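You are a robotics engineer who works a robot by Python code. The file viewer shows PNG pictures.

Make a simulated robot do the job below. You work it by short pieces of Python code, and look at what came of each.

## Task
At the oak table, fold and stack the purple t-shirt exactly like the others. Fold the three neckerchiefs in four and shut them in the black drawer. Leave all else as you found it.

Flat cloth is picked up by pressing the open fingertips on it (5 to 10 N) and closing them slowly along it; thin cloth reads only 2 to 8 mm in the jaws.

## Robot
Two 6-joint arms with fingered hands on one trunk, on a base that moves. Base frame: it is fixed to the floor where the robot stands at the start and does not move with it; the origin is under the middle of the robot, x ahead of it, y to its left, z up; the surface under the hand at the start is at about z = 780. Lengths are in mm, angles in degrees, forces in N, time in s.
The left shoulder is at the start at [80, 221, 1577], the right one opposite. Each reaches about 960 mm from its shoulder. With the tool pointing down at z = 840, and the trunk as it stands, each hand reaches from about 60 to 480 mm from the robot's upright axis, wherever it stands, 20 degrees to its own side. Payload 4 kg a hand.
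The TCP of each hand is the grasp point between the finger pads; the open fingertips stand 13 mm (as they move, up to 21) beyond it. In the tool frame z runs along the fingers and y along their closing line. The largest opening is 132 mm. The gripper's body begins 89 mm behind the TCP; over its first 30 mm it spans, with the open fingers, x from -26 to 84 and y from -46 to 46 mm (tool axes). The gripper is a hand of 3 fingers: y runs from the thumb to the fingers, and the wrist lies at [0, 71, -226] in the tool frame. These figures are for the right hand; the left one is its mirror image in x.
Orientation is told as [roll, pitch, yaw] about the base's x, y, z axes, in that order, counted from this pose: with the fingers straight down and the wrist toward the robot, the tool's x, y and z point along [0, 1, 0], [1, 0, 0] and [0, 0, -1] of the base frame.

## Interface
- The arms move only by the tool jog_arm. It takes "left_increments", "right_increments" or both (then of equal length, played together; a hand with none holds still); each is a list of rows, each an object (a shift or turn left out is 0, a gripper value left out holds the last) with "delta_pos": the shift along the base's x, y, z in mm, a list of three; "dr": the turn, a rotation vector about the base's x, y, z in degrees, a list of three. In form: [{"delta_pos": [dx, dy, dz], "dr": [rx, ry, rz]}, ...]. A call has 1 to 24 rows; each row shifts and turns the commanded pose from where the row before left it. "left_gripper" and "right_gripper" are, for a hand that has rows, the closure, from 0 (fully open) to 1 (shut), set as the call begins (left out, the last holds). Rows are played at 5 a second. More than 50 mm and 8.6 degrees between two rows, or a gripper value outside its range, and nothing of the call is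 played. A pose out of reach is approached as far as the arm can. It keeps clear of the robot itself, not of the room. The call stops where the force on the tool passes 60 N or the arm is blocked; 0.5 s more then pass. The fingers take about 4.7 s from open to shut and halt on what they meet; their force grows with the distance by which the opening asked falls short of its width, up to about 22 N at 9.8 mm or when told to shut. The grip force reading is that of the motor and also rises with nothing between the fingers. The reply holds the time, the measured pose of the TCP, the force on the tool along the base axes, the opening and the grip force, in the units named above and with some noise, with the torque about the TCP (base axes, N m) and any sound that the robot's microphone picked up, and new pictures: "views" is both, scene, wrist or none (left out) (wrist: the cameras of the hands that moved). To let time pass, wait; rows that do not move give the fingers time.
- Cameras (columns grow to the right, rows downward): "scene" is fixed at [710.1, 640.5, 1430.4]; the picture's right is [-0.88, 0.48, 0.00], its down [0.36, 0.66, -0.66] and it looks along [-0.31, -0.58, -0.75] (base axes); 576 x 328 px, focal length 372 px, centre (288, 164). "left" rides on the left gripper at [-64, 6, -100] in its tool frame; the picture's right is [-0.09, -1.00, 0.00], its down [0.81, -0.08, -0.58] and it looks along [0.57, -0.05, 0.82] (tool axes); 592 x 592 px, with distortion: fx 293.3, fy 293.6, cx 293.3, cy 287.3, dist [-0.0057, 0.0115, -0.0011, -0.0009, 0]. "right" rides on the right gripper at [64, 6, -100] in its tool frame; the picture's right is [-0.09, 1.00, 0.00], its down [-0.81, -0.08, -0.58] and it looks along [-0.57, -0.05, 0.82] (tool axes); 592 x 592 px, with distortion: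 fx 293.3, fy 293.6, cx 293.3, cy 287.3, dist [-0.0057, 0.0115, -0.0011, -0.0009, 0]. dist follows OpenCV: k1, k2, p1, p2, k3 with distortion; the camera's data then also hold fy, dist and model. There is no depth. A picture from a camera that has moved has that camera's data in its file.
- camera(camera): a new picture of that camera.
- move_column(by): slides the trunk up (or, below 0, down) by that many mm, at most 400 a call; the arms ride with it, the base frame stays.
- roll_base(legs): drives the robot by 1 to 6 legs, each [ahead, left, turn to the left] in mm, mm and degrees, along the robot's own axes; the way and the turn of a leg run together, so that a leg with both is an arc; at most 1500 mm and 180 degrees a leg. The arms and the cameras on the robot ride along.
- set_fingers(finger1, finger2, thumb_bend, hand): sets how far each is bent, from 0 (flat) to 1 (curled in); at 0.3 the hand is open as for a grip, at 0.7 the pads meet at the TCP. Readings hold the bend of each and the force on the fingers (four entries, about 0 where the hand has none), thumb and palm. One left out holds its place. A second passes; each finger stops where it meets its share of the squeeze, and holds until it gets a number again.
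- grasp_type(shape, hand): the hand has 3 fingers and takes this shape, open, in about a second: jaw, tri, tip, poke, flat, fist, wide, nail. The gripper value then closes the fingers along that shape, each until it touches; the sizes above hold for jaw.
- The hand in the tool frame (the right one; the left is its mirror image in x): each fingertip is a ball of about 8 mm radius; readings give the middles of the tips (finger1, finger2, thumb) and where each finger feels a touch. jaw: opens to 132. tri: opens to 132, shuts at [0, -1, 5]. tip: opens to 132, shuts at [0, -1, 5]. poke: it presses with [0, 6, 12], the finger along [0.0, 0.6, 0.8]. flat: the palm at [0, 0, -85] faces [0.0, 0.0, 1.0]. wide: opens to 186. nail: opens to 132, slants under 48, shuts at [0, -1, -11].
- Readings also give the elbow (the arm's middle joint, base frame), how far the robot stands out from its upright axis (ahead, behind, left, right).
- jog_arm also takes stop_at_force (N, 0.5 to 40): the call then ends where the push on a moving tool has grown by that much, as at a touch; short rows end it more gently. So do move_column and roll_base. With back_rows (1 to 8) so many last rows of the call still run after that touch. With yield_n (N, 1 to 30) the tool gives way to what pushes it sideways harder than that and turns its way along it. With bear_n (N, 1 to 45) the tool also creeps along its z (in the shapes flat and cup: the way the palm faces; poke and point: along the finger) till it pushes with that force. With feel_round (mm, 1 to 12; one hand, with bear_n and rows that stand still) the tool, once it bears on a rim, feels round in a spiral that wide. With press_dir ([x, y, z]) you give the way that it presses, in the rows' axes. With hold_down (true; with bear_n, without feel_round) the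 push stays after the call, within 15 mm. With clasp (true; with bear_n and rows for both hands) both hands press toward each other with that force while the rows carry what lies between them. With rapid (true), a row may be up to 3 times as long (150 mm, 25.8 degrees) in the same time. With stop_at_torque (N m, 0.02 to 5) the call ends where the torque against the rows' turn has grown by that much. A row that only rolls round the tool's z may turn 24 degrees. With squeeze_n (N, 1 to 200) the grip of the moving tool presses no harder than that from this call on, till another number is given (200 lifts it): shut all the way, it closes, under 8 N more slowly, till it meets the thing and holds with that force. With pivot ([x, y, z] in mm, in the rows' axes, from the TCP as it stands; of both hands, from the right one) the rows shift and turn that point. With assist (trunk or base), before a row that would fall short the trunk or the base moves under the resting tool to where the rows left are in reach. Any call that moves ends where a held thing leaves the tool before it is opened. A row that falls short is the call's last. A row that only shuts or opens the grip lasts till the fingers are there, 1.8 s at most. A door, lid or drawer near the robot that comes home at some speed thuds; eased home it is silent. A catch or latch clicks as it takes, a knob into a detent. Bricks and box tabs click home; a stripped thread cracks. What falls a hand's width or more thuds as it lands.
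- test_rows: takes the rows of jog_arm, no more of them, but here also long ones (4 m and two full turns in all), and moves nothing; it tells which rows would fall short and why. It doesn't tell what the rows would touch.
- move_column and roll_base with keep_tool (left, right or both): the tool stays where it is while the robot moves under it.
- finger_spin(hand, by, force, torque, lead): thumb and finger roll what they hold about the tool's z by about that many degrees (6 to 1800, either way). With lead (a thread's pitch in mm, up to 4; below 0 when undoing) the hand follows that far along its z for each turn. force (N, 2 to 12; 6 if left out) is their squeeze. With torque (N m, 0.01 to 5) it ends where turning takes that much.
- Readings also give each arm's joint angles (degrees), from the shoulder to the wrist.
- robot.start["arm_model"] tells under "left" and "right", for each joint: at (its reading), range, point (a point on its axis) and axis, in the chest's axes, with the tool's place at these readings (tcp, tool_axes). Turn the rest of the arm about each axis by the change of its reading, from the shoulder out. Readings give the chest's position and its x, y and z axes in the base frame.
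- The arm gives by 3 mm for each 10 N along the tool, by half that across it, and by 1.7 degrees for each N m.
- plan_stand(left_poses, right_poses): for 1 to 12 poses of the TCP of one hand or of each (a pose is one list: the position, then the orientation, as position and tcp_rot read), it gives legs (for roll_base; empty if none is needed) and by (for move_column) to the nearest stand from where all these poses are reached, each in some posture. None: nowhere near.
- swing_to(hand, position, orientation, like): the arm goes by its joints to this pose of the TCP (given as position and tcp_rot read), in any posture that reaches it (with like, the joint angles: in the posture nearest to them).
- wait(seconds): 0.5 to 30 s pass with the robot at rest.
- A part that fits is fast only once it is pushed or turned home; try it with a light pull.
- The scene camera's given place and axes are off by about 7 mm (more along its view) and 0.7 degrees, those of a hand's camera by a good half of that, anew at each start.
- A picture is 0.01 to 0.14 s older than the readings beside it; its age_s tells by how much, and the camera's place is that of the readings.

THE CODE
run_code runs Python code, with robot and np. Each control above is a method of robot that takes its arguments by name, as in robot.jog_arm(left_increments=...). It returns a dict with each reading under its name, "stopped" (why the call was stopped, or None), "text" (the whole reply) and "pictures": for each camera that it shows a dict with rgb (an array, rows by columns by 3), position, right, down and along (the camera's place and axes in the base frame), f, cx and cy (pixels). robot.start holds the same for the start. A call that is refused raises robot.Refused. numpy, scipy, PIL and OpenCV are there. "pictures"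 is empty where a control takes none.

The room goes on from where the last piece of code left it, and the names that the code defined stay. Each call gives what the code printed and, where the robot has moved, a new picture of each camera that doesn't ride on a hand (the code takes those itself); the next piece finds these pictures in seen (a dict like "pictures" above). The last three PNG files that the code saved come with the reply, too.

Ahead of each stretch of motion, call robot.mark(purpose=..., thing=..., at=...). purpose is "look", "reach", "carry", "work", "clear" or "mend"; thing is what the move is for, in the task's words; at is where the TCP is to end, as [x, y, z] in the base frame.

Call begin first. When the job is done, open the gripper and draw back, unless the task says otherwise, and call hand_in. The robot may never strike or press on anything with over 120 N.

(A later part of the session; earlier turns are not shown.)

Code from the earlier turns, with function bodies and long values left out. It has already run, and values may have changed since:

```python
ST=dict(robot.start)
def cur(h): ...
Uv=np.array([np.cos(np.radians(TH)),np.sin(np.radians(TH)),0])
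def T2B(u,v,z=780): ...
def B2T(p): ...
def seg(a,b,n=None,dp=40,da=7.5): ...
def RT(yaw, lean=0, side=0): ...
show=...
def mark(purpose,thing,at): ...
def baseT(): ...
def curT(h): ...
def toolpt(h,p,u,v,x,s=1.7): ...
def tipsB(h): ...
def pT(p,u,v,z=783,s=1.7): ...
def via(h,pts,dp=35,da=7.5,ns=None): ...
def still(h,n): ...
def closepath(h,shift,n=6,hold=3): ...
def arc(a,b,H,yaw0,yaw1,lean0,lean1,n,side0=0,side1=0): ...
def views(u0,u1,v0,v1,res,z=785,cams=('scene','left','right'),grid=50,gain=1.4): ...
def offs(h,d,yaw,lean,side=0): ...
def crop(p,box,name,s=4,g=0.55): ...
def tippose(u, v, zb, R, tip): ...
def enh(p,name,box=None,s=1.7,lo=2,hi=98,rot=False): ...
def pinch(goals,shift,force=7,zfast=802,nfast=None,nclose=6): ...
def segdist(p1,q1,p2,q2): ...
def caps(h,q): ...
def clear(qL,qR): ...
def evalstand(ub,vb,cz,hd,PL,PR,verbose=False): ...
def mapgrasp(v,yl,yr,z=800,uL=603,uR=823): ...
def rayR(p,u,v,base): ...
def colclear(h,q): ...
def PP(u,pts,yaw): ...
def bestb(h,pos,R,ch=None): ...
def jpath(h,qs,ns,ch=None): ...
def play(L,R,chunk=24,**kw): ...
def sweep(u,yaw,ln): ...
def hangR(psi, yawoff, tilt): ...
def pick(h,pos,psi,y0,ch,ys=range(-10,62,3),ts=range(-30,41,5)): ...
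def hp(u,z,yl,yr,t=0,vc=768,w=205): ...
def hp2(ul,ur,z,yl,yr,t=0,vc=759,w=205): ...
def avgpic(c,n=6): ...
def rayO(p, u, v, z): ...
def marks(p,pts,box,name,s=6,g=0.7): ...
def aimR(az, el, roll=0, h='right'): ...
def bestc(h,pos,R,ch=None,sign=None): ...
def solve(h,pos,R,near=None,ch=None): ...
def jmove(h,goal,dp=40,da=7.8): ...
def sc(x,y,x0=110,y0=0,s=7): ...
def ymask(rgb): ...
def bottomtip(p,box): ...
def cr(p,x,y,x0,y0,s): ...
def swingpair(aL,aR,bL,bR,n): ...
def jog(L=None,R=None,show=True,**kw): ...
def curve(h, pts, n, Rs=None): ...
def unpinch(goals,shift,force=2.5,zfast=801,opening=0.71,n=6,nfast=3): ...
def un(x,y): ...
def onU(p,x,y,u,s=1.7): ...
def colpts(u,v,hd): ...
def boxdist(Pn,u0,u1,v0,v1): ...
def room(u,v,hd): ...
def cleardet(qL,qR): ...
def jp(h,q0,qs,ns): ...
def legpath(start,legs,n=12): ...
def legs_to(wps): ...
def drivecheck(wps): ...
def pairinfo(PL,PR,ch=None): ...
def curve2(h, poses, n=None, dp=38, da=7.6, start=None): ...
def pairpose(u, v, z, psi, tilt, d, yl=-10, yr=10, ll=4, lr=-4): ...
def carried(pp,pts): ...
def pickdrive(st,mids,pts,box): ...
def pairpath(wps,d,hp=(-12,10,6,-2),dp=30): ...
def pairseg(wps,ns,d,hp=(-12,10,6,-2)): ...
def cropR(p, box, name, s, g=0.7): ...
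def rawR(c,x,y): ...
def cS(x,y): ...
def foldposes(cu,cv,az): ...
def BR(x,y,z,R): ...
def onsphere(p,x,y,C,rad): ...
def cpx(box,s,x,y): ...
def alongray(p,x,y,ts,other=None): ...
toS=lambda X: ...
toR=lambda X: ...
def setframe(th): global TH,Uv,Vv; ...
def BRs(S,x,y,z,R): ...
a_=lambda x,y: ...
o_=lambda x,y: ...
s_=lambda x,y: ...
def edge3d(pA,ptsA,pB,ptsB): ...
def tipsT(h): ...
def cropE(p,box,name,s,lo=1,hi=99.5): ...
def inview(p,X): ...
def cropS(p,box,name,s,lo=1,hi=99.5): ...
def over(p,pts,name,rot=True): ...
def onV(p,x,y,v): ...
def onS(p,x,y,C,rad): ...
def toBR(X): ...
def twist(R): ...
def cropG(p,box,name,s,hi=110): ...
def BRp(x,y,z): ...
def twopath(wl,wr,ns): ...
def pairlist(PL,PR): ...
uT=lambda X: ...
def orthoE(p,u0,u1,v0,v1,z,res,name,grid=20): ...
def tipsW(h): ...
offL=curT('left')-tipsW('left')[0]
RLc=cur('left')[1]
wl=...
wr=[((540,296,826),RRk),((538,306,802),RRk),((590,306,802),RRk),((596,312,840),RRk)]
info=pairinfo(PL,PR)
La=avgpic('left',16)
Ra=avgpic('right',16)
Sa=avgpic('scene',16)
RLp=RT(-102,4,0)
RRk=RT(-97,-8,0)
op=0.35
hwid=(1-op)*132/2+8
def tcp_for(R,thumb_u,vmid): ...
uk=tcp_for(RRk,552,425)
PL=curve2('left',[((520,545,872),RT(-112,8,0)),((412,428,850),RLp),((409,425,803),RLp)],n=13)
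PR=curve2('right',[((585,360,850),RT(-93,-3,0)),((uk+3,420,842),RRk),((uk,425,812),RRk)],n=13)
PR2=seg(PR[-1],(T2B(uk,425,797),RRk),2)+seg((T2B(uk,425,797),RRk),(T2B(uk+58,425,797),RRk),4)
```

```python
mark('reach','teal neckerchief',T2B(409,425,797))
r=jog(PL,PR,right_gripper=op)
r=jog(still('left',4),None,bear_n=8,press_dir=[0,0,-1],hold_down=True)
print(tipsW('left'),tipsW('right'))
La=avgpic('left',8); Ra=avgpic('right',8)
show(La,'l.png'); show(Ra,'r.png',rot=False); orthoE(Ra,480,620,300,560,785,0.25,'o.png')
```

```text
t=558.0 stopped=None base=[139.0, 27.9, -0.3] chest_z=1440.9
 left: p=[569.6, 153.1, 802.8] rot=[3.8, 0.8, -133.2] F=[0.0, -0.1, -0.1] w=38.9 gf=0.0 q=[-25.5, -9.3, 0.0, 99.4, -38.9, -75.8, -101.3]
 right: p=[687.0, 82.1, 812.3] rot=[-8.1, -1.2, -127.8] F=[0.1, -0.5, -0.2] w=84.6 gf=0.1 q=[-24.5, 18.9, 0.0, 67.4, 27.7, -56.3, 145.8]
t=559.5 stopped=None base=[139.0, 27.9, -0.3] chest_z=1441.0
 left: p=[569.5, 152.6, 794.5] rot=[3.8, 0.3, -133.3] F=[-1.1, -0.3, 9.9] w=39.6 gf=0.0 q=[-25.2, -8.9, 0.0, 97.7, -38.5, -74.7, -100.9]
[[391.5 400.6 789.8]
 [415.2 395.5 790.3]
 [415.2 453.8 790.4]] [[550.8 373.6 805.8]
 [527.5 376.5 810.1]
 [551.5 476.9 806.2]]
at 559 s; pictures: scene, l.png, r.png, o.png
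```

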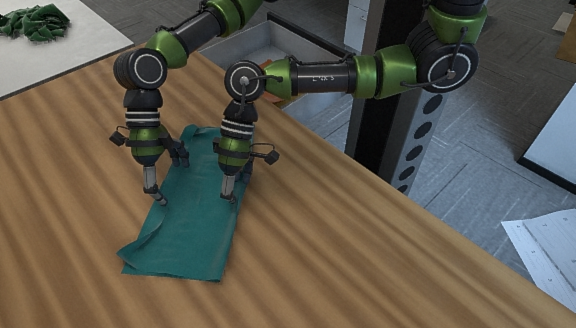

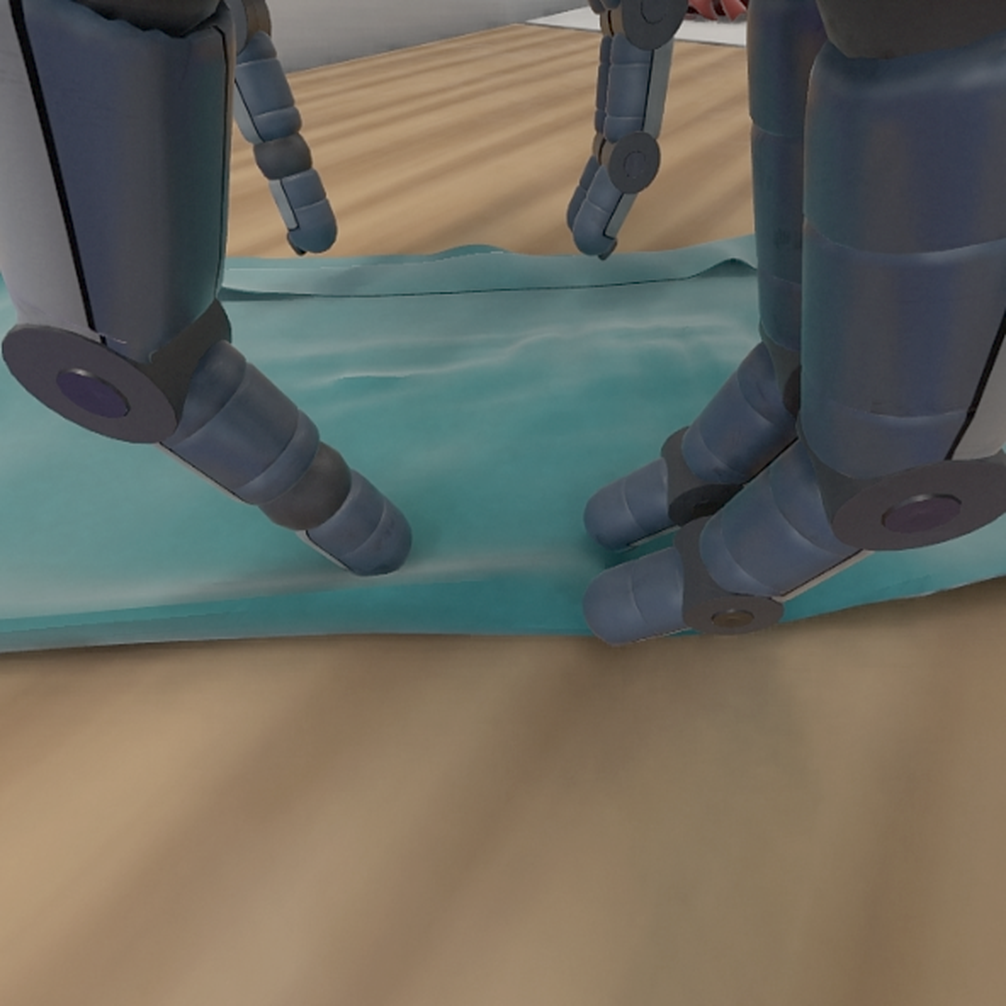

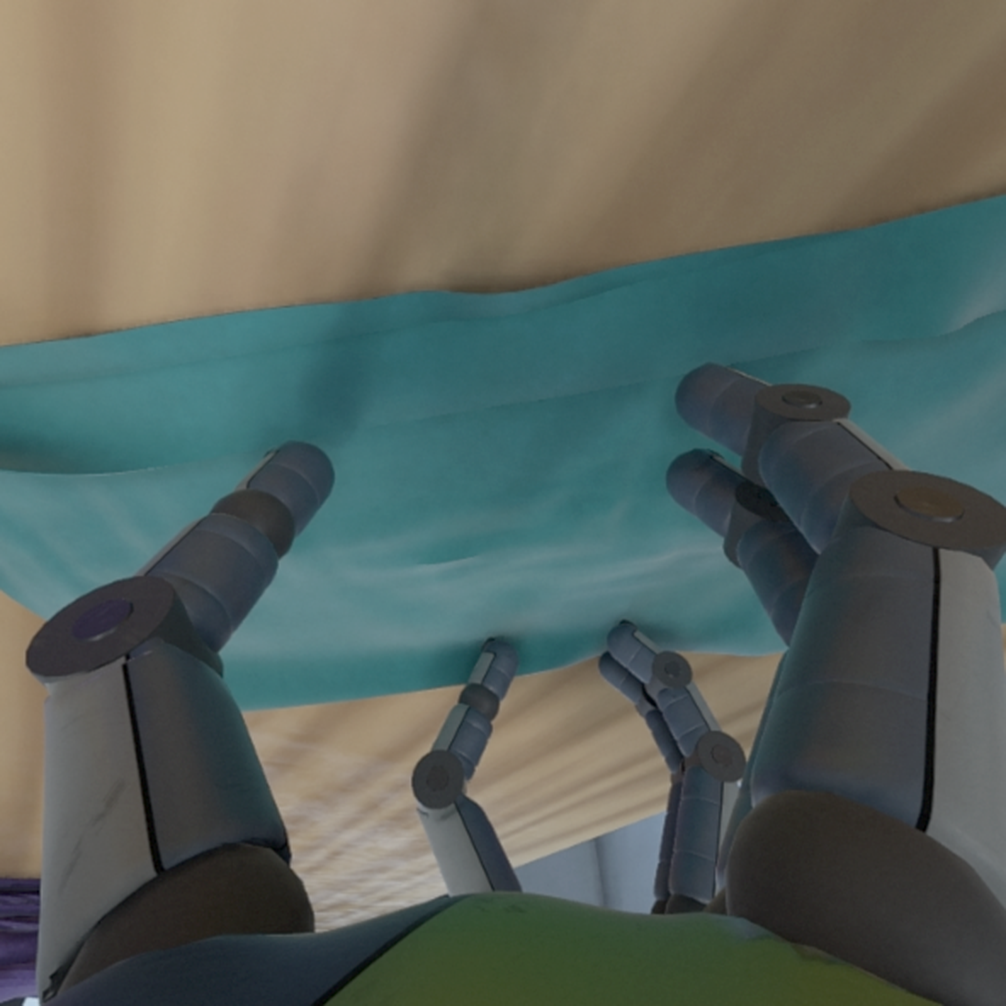

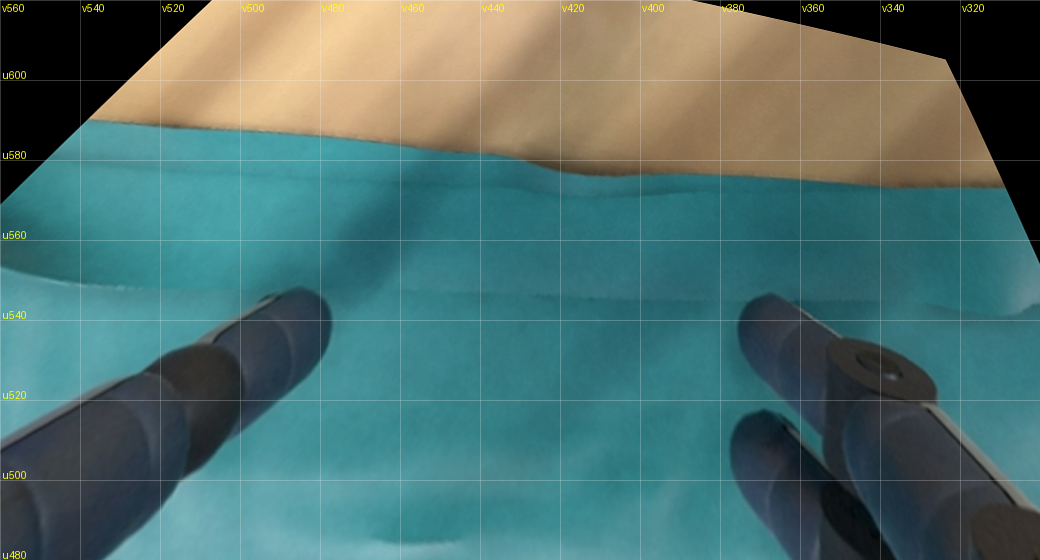

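```python
mark('work','teal neckerchief',T2B(uk+58,425,798))
r=jog(None,via('right',[(T2B(uk+1,425,800),RRk)],ns=[2]),show=False)
r=jog(None,still('right',3),bear_n=3,press_dir=[0,0,-1])
print({k:v for k,v in ST.items() if 'right' in k and ('touch' in k or 'finger' in k)})
T,R=cur('right')
r=jog(None,seg((T,R),(T+Uv*54,R),8),bear_n=3,press_dir=[0,0,-1])
print(tipsW('right'))
La=avgpic('left',8); Ra=avgpic('right',8)
show(La,'l.png'); show(Ra,'r.png',rot=False); orthoE(avgpic('scene',12),350,660,190,670,785,0.45,'s.png',grid=50)
```

```text
t=561.6 stopped=None base=[139.0, 27.9, -0.3] chest_z=1440.9
 right: p=[688.4, 81.0, 796.7] rot=[-8.0, -1.2, -127.8] F=[0.6, -0.8, 0.3] w=84.6 gf=0.1 q=[-24.3, 19.7, 0.0, 63.5, 28.8, -53.6, 143.8]
{'right_finger forces': [0.0, 0.0, 0.1, 0.1, 0.0, 0.0], 'right_fingertips': [[11.7, 50.6, 5.5], [-12.1, 50.5, 4.5], [0.1, -52.1, 4.5]], 'right_touch': [None, [-10.1, 1.9, 13.9], None]}
t=563.8 stopped=None base=[139.1, 27.9, -0.3] chest_z=1440.9
 right: p=[734.4, 53.0, 795.5] rot=[-7.8, -1.1, -128.2] F=[-1.4, 1.2, 2.6] w=81.4 gf=0.2 q=[-19.5, 26.2, 0.0, 53.3, 32.3, -52.5, 136.7]
[[606.7 373.4 789.7]
 [582.7 377.5 792.9]
 [607.8 474.7 790.7]]
at 565 s; pictures: scene, l.png, r.png, s.png
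```

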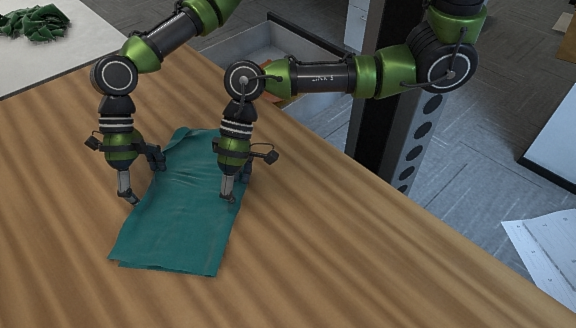

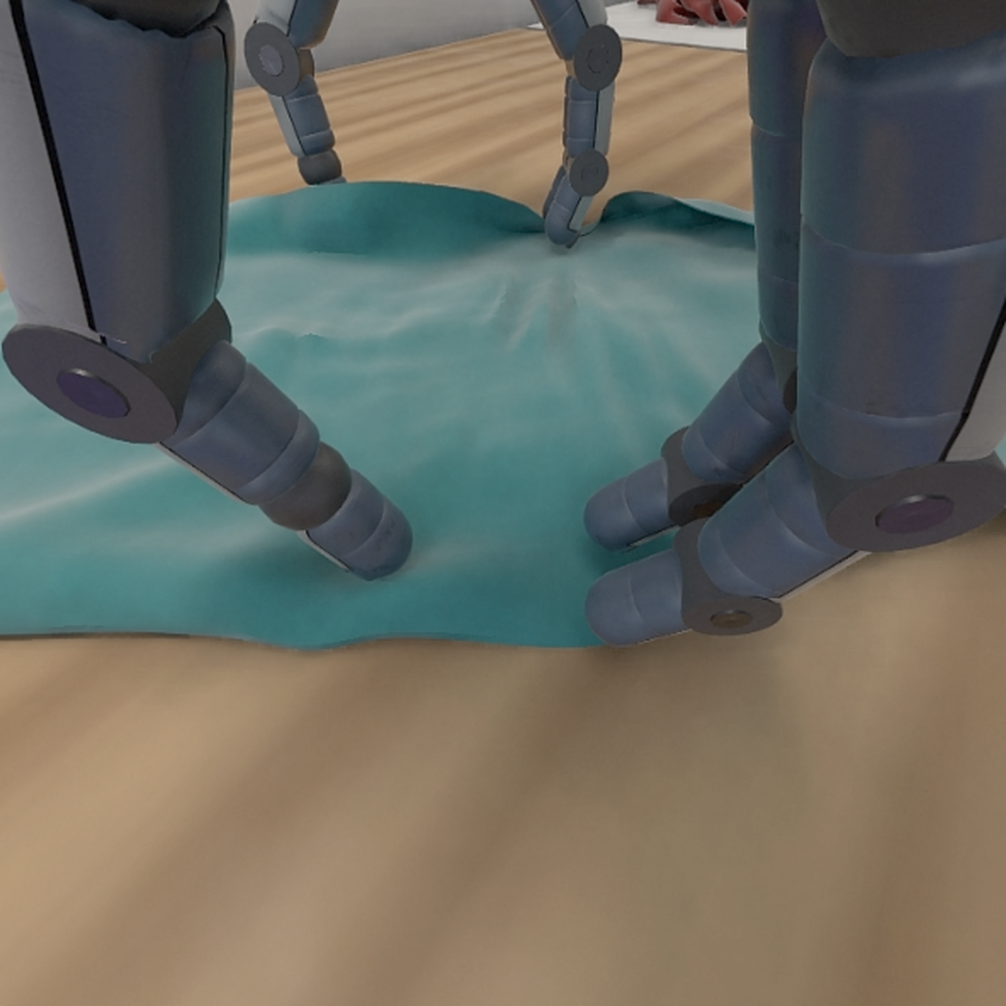

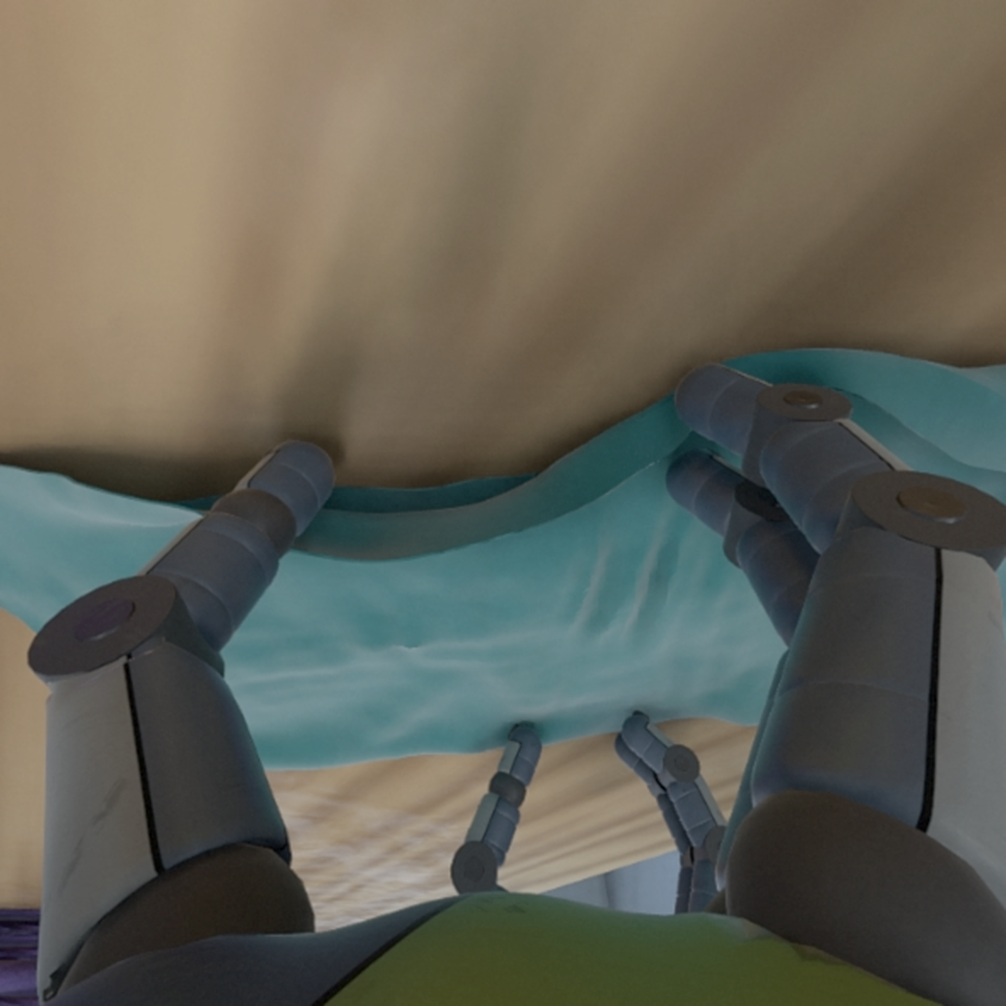

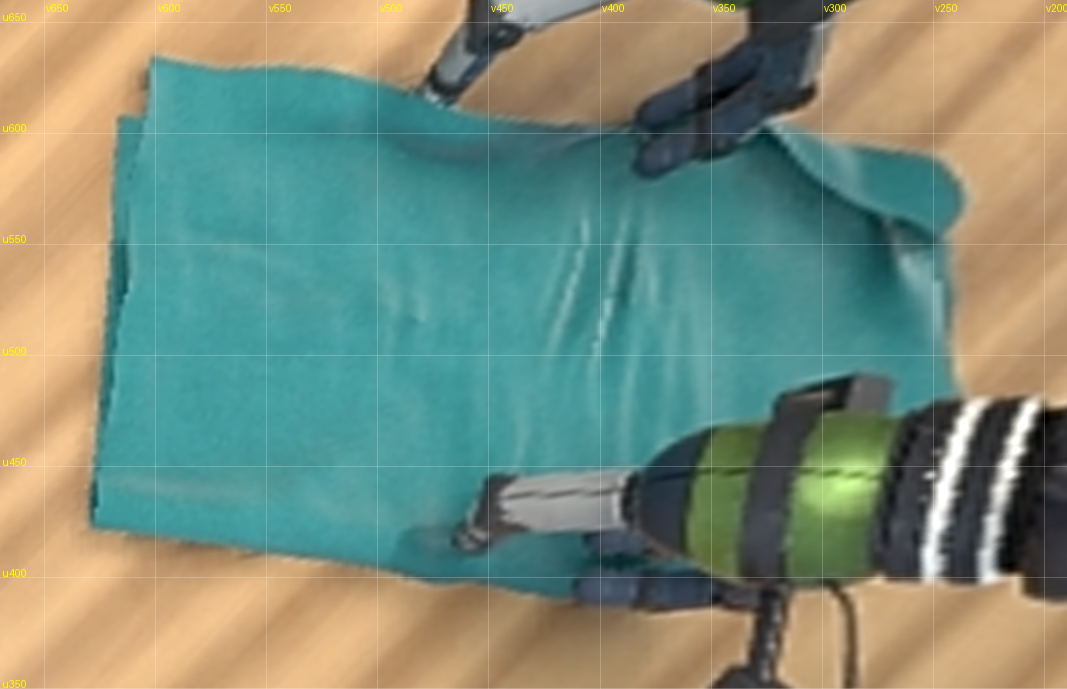

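```python
mark('reach','teal neckerchief',T2B(572,425,797))
PR=curve2('right',[((604,424,822),RRk),((590,424,850),RT(-90,-5,0))],n=6)
r=jog(None,PR+[PR[-1]],right_gripper=0.71)
La=avgpic('left',8); Ra=avgpic('right',8)
show(La,'l.png'); show(Ra,'r.png',rot=False); orthoE(avgpic('scene',12),350,660,190,670,785,0.45,'s.png',grid=50)
```

```text
t=566.2 stopped=None base=[139.0, 27.9, -0.3] chest_z=1440.9
 right: p=[724.2, 58.3, 849.3] rot=[-5.2, 0.1, -121.0] F=[0.3, -0.6, -1.3] w=38.2 gf=0.1 q=[-20.5, 22.1, 0.0, 68.7, 30.6, -63.3, 136.1]
at 566 s; pictures: scene, l.png, r.png, s.png
```

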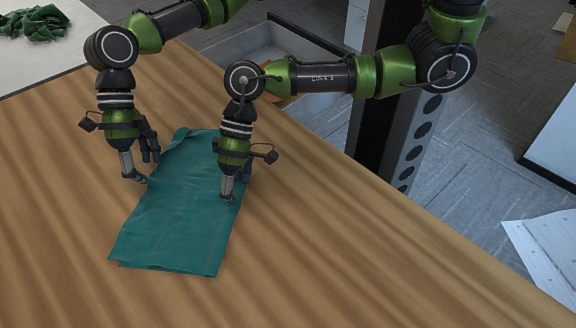

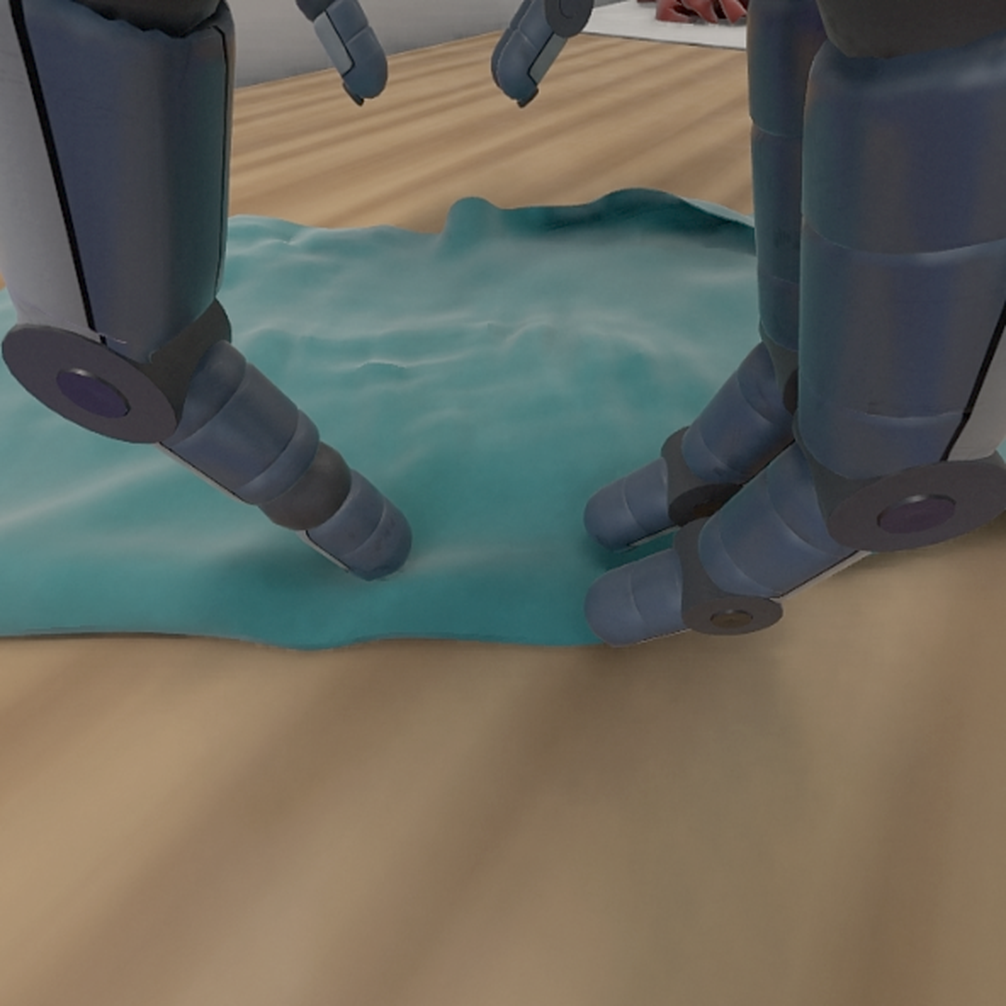

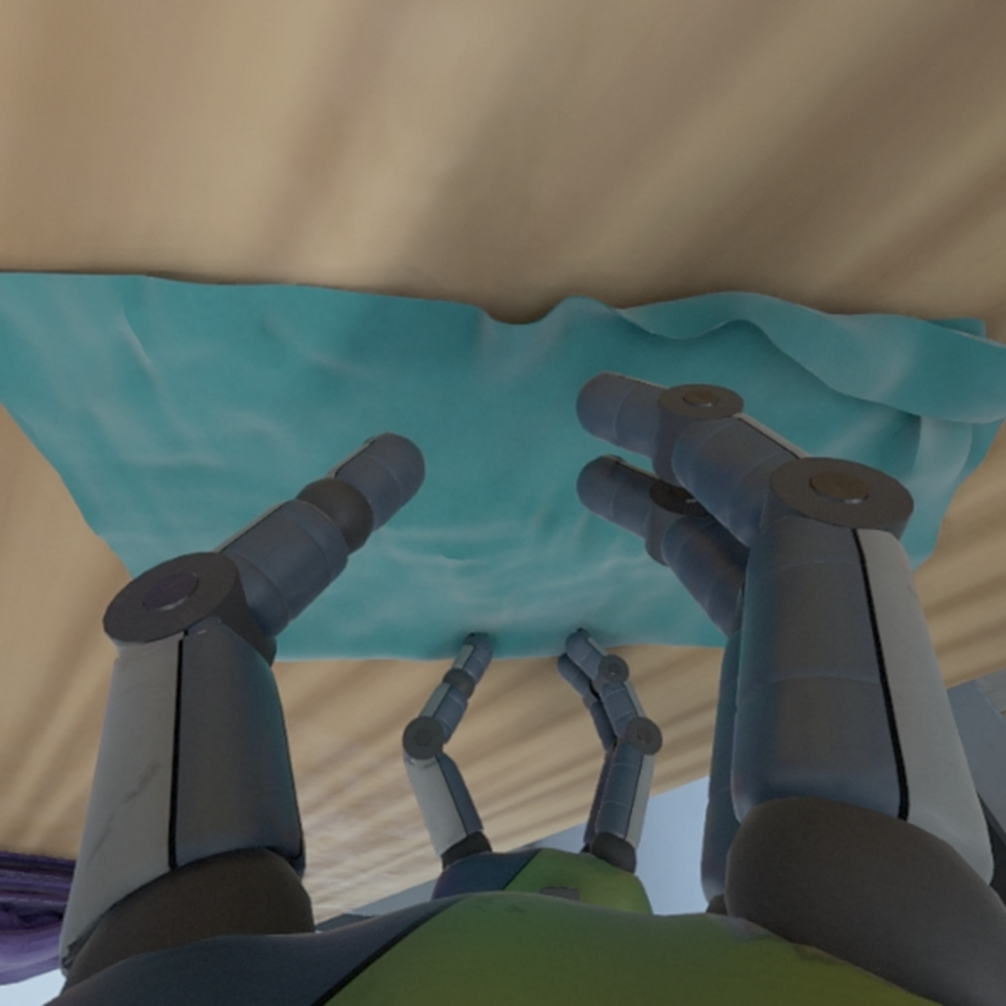

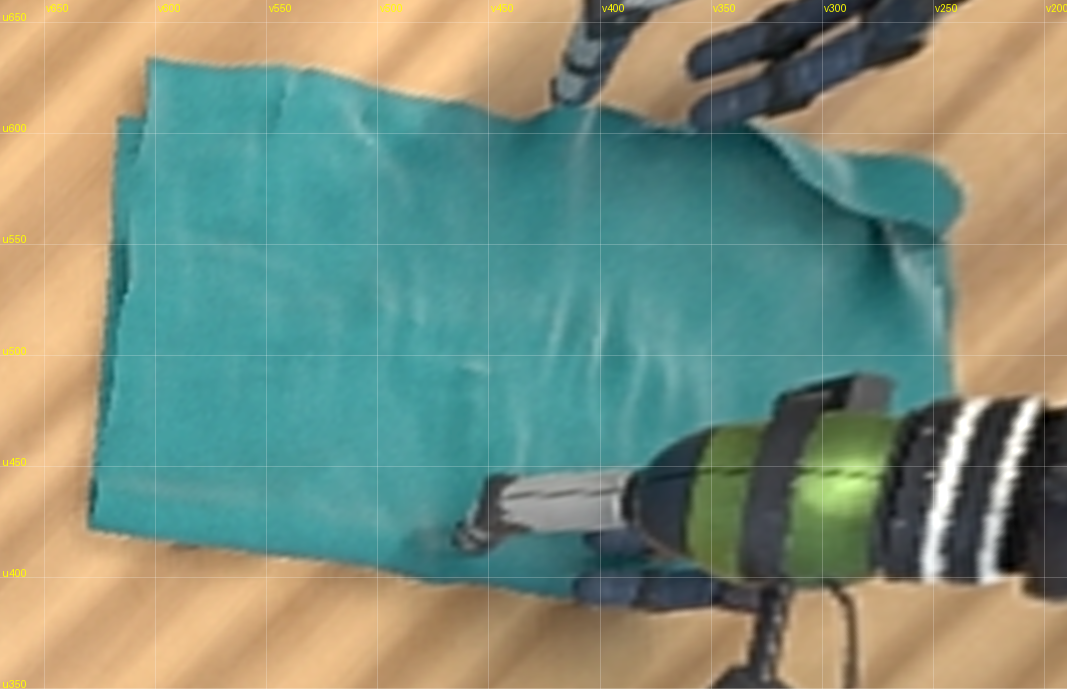

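```python
Ra=avgpic('right',16); Sa=avgpic('scene',16)
crop(Ra,(330,150,592,340),'r.png',4,0.6); cropS(Sa,(150,115,225,175),'s.png',14)
for q in [(620,313),(680,338),(745,321),(800,365),(880,403),(970,423),(1000,420),(1000,345),(985,320),(740,291)]:
    print(q,[pT(Ra,*q,z=z).tolist() for z in (785,795,805)])
```

```text
(620, 313) [[599.7, 383.4, 785.0], [603.8, 385.5, 795.0], [607.8, 387.7, 805.0]]
(680, 338) [[589.5, 363.0, 785.0], [594.1, 366.4, 795.0], [598.8, 369.9, 805.0]]
(745, 321) [[593.3, 342.8, 785.0], [597.8, 347.5, 795.0], [602.2, 352.2, 805.0]]
(800, 365) [[575.7, 320.3, 785.0], [581.2, 326.4, 795.0], [586.8, 332.6, 805.0]]
(880, 403) [[557.4, 286.6, 785.0], [564.1, 294.9, 795.0], [570.8, 303.2, 805.0]]
(970, 423) [[545.1, 249.6, 785.0], [552.6, 260.3, 795.0], [560.1, 271.0, 805.0]]
(1000, 420) [[545.3, 239.4, 785.0], [552.8, 250.7, 795.0], [560.3, 262.0, 805.0]]
(1000, 345) [[576.4, 256.1, 785.0], [582.0, 266.3, 795.0], [587.5, 276.6, 805.0]]
(985, 320) [[585.9, 265.6, 785.0], [590.8, 275.3, 795.0], [595.8, 284.9, 805.0]]
(740, 291) [[603.2, 346.5, 785.0], [607.0, 351.0, 795.0], [610.9, 355.5, 805.0]]
at 566 s; pictures: r.png, s.png
```

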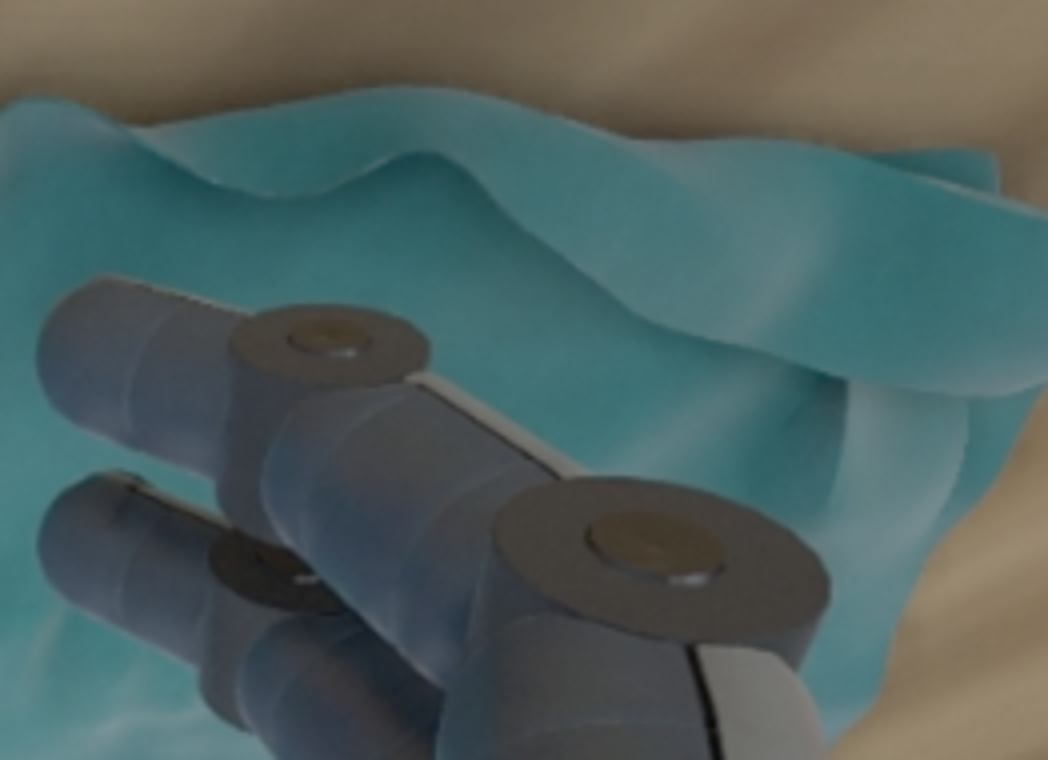

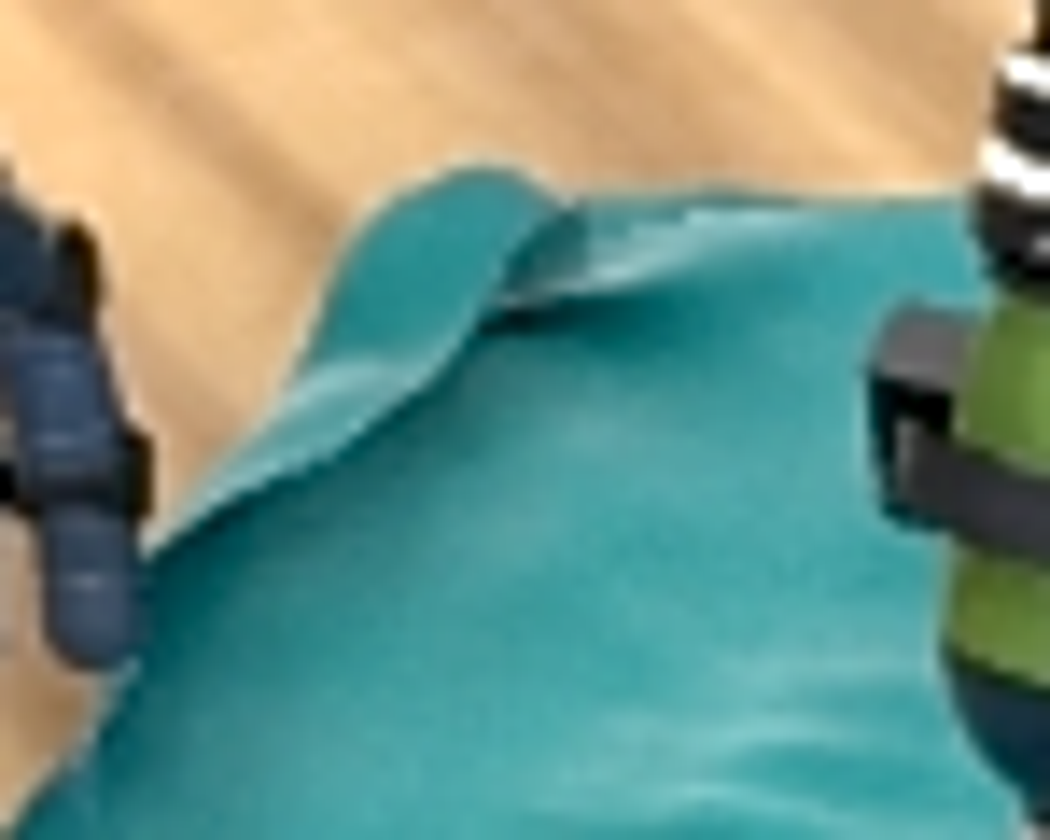

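```python
RRk2=RT(-95,-3,0); RRp=RT(-84,-3,0)
PR=curve2('right',[((536,318,838),RRk2),((532,304,802),RRk2)],n=7)
s1=PR[-1]; PR+=seg(s1,(T2B(612,298,802),RRk2),7)
PR+=curve2('right',[((620,312,835),RRk2),((580,415,850),RRp)],n=7,start=(B2T(PR[-1][0]),RRk2))
info=pairinfo(still('left',len(PR)),PR); print(info); assert info['margin']>2 and info['clear']>15
mark('work','teal neckerchief',T2B(612,298,802))
r=jog(None,PR)
La=avgpic('left',8); Ra=avgpic('right',8); Sa=avgpic('scene',12)
show(Ra,'r.png',rot=False); orthoE(Sa,350,660,190,670,785,0.45,'s.png',grid=50)
```

```text
{'clear': 50, 'at': 4, 'margin': 31, 'jump': 7, 'qL': [-25, -8, 97, -38, -74, -101], 'qR': [-21, 20, 71, 32, -66, 130], 'step': [31.3, 2.1]}
t=571.0 stopped=None base=[139.0, 27.9, -0.3] chest_z=1440.9
 right: p=[710.8, 56.0, 850.2] rot=[-2.8, 0.4, -115.1] F=[-0.4, -0.7, -0.7] w=37.8 gf=0.0 q=[-21.0, 19.5, 0.0, 72.8, 31.6, -65.8, 130.7]
at 571 s; pictures: scene, r.png, s.png
```

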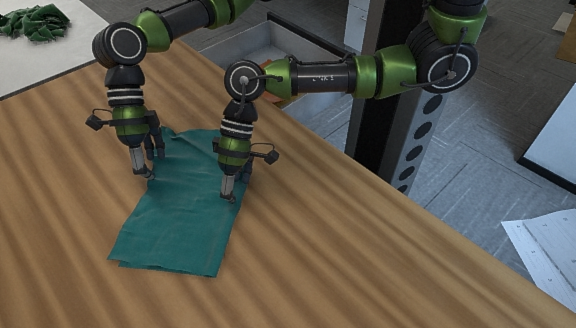

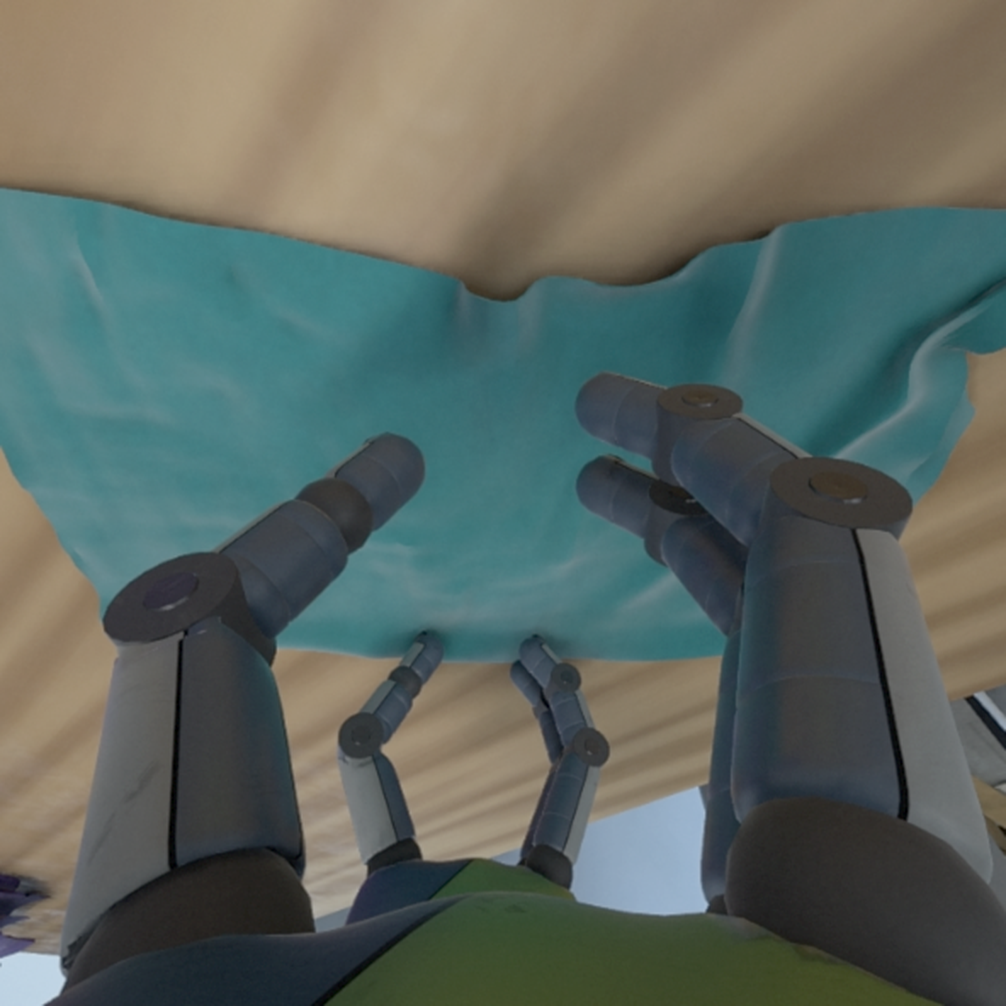

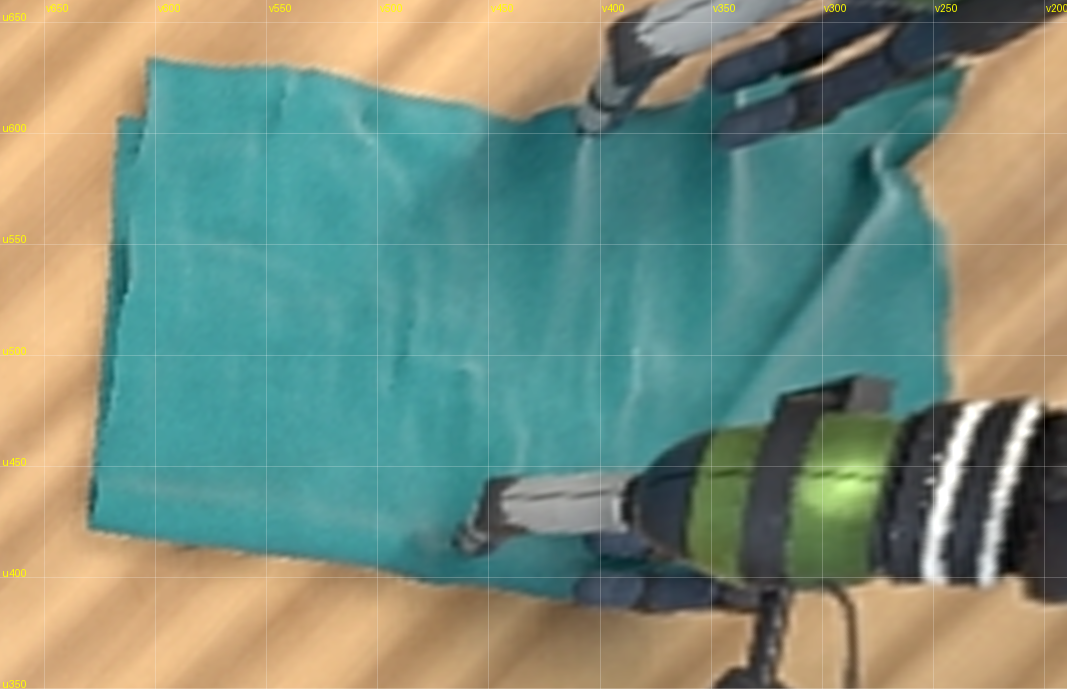

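```python
RRp=RT(-82,-2,0)
PR=via('right',[(T2B(568,414,802),RRp)],ns=[3]); info=pairinfo(still('left',3),PR); print(info); assert info['clear']>10
mark('work','teal neckerchief',T2B(568,414,796))
r=jog(None,PR,show=False)
r=jog(None,still('right',4),bear_n=9,press_dir=[0,0,-1],show=False)
print(curT('left'),curT('right'),r['left_ft_force'],r['right_ft_force'])
r=jog(closepath('left',0,6),closepath('right',0,6),bear_n=9,press_dir=[0,0,-1],left_gripper=1,right_gripper=1)
a,b=curT('left'),curT('right'); print(a,b)
for c in ('left','right'): show(avgpic(c,4),c[0]+'.png',rot=(c=='left'))
```

```text
{'clear': 49, 'at': 2, 'margin': 40, 'jump': 4, 'qL': [-25, -9, 97, -38, -75, -101], 'qR': [-22, 20, 64, 34, -59, 124], 'step': [16.5, 0.7]}
[409.2 424.8 794.9] [568.4 414.7 795.3] [-0.2, 0.2, 8.3] [-2.5, -1.5, 11.5]
t=578.0 stopped=None base=[139.0, 27.9, -0.3] chest_z=1440.9
 left: p=[570.7, 151.7, 794.9] rot=[4.2, 0.7, -133.3] F=[1.0, -1.0, 8.8] w=0.0 gf=21.7 q=[-25.3, -8.9, 0.0, 97.6, -38.9, -74.3, -100.4]
 right: p=[701.0, 61.9, 794.5] rot=[-2.0, 0.4, -113.1] F=[-2.9, -2.1, 9.3] w=4.0 gf=21.8 q=[-22.1, 20.0, 0.0, 62.5, 34.3, -57.6, 123.5]
[410.3 424.7 794.9] [568.3 415.1 794.5]
at 578 s; pictures: scene, l.png, r.png
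```

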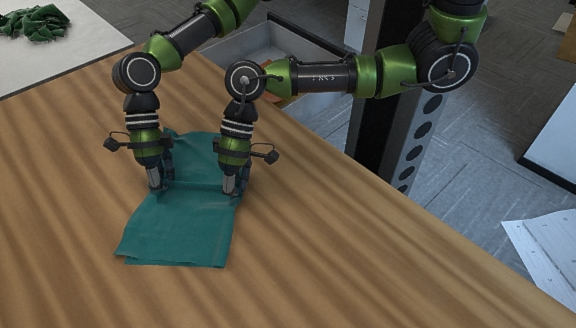

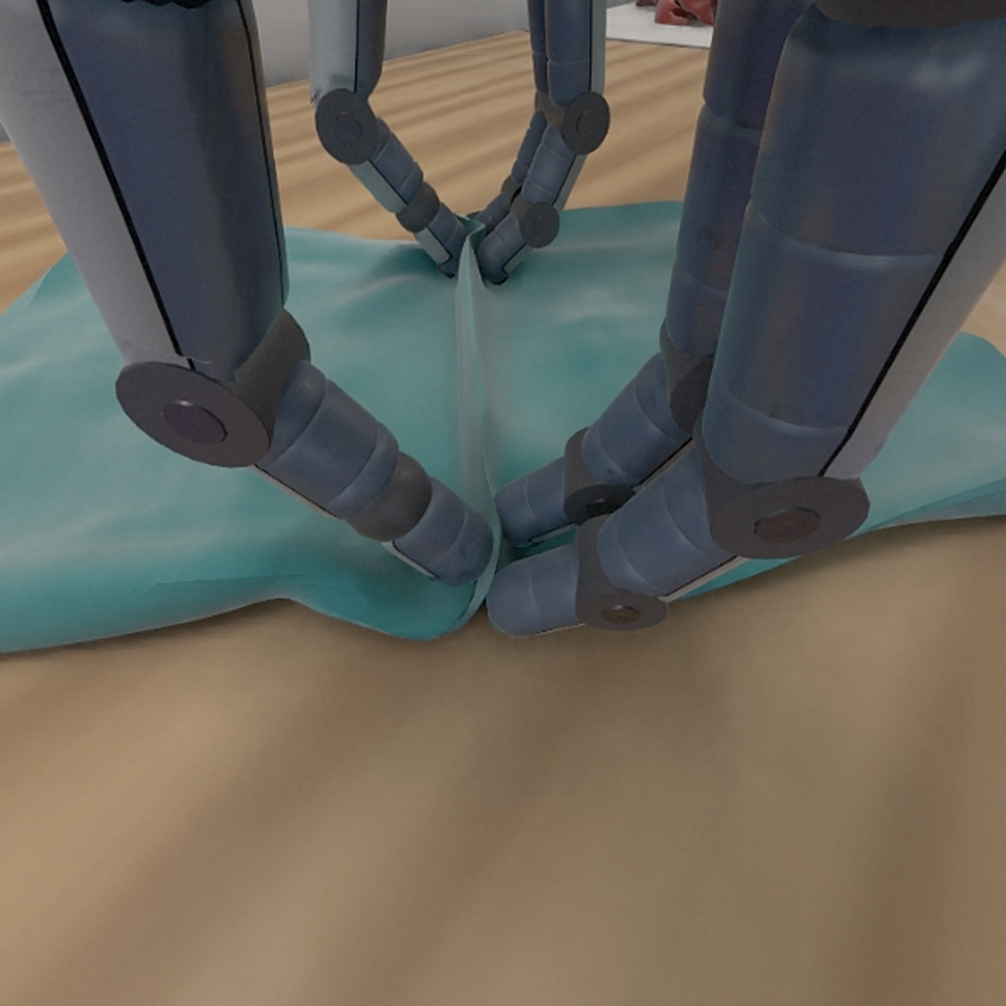

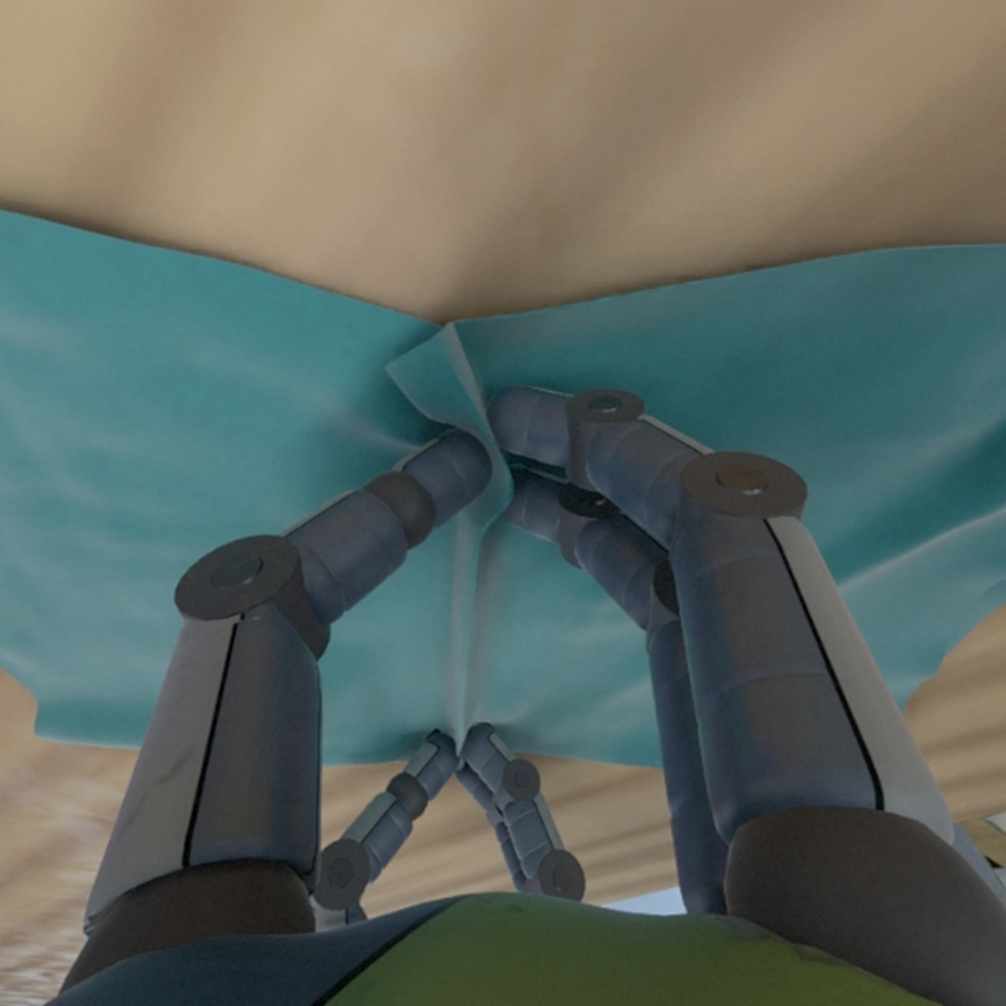

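```python
for dl,RLq,RRq in [(20,RT(-106,12,0),RT(-83,3,0)),(35,RT(-106,12,0),RT(-83,3,0))]:
    PLs=seg(cur('left'),(T2B(a[0]+dl,a[1],1022),RLq),10); PRs=seg(cur('right'),(T2B(b[0]+dl,b[1],1022),RRq),10)
    info=pairinfo(PLs,PRs); print(info)
    if info['margin']>4 and info['clear']>12: break
assert info['margin']>3 and info['clear']>10
mark('work','teal neckerchief',PRs[-1][0])
r=jog(PLs[:3],PRs[:3])
for c in ('left','right'): show(avgpic(c,4),c[0]+'.png',rot=(c=='left'))
cropS(avgpic('scene',8),(90,110,270,290),'s.png',5)
```

```text
{'clear': 48, 'at': 0, 'margin': 17, 'jump': 5, 'qL': [-24, -4, 130, -35, -96, -122], 'qR': [-22, 24, 96, 24, -87, 141], 'step': [22.8, 0.9]}
t=579.1 stopped=None base=[139.0, 28.0, -0.3] chest_z=1440.8
 left: p=[574.2, 150.2, 859.4] rot=[6.0, 1.1, -134.2] F=[-0.1, 0.2, 0.1] w=0.0 gf=21.7 q=[-25.2, -10.1, 0.0, 109.5, -37.2, -80.5, -106.8]
 right: p=[705.4, 58.4, 858.8] rot=[-0.5, 0.3, -113.6] F=[-1.0, -0.2, -1.5] w=3.2 gf=21.8 q=[-22.1, 17.9, 0.0, 76.7, 29.8, -66.6, 130.7]
at 579 s; pictures: scene, l.png, r.png, s.png
```

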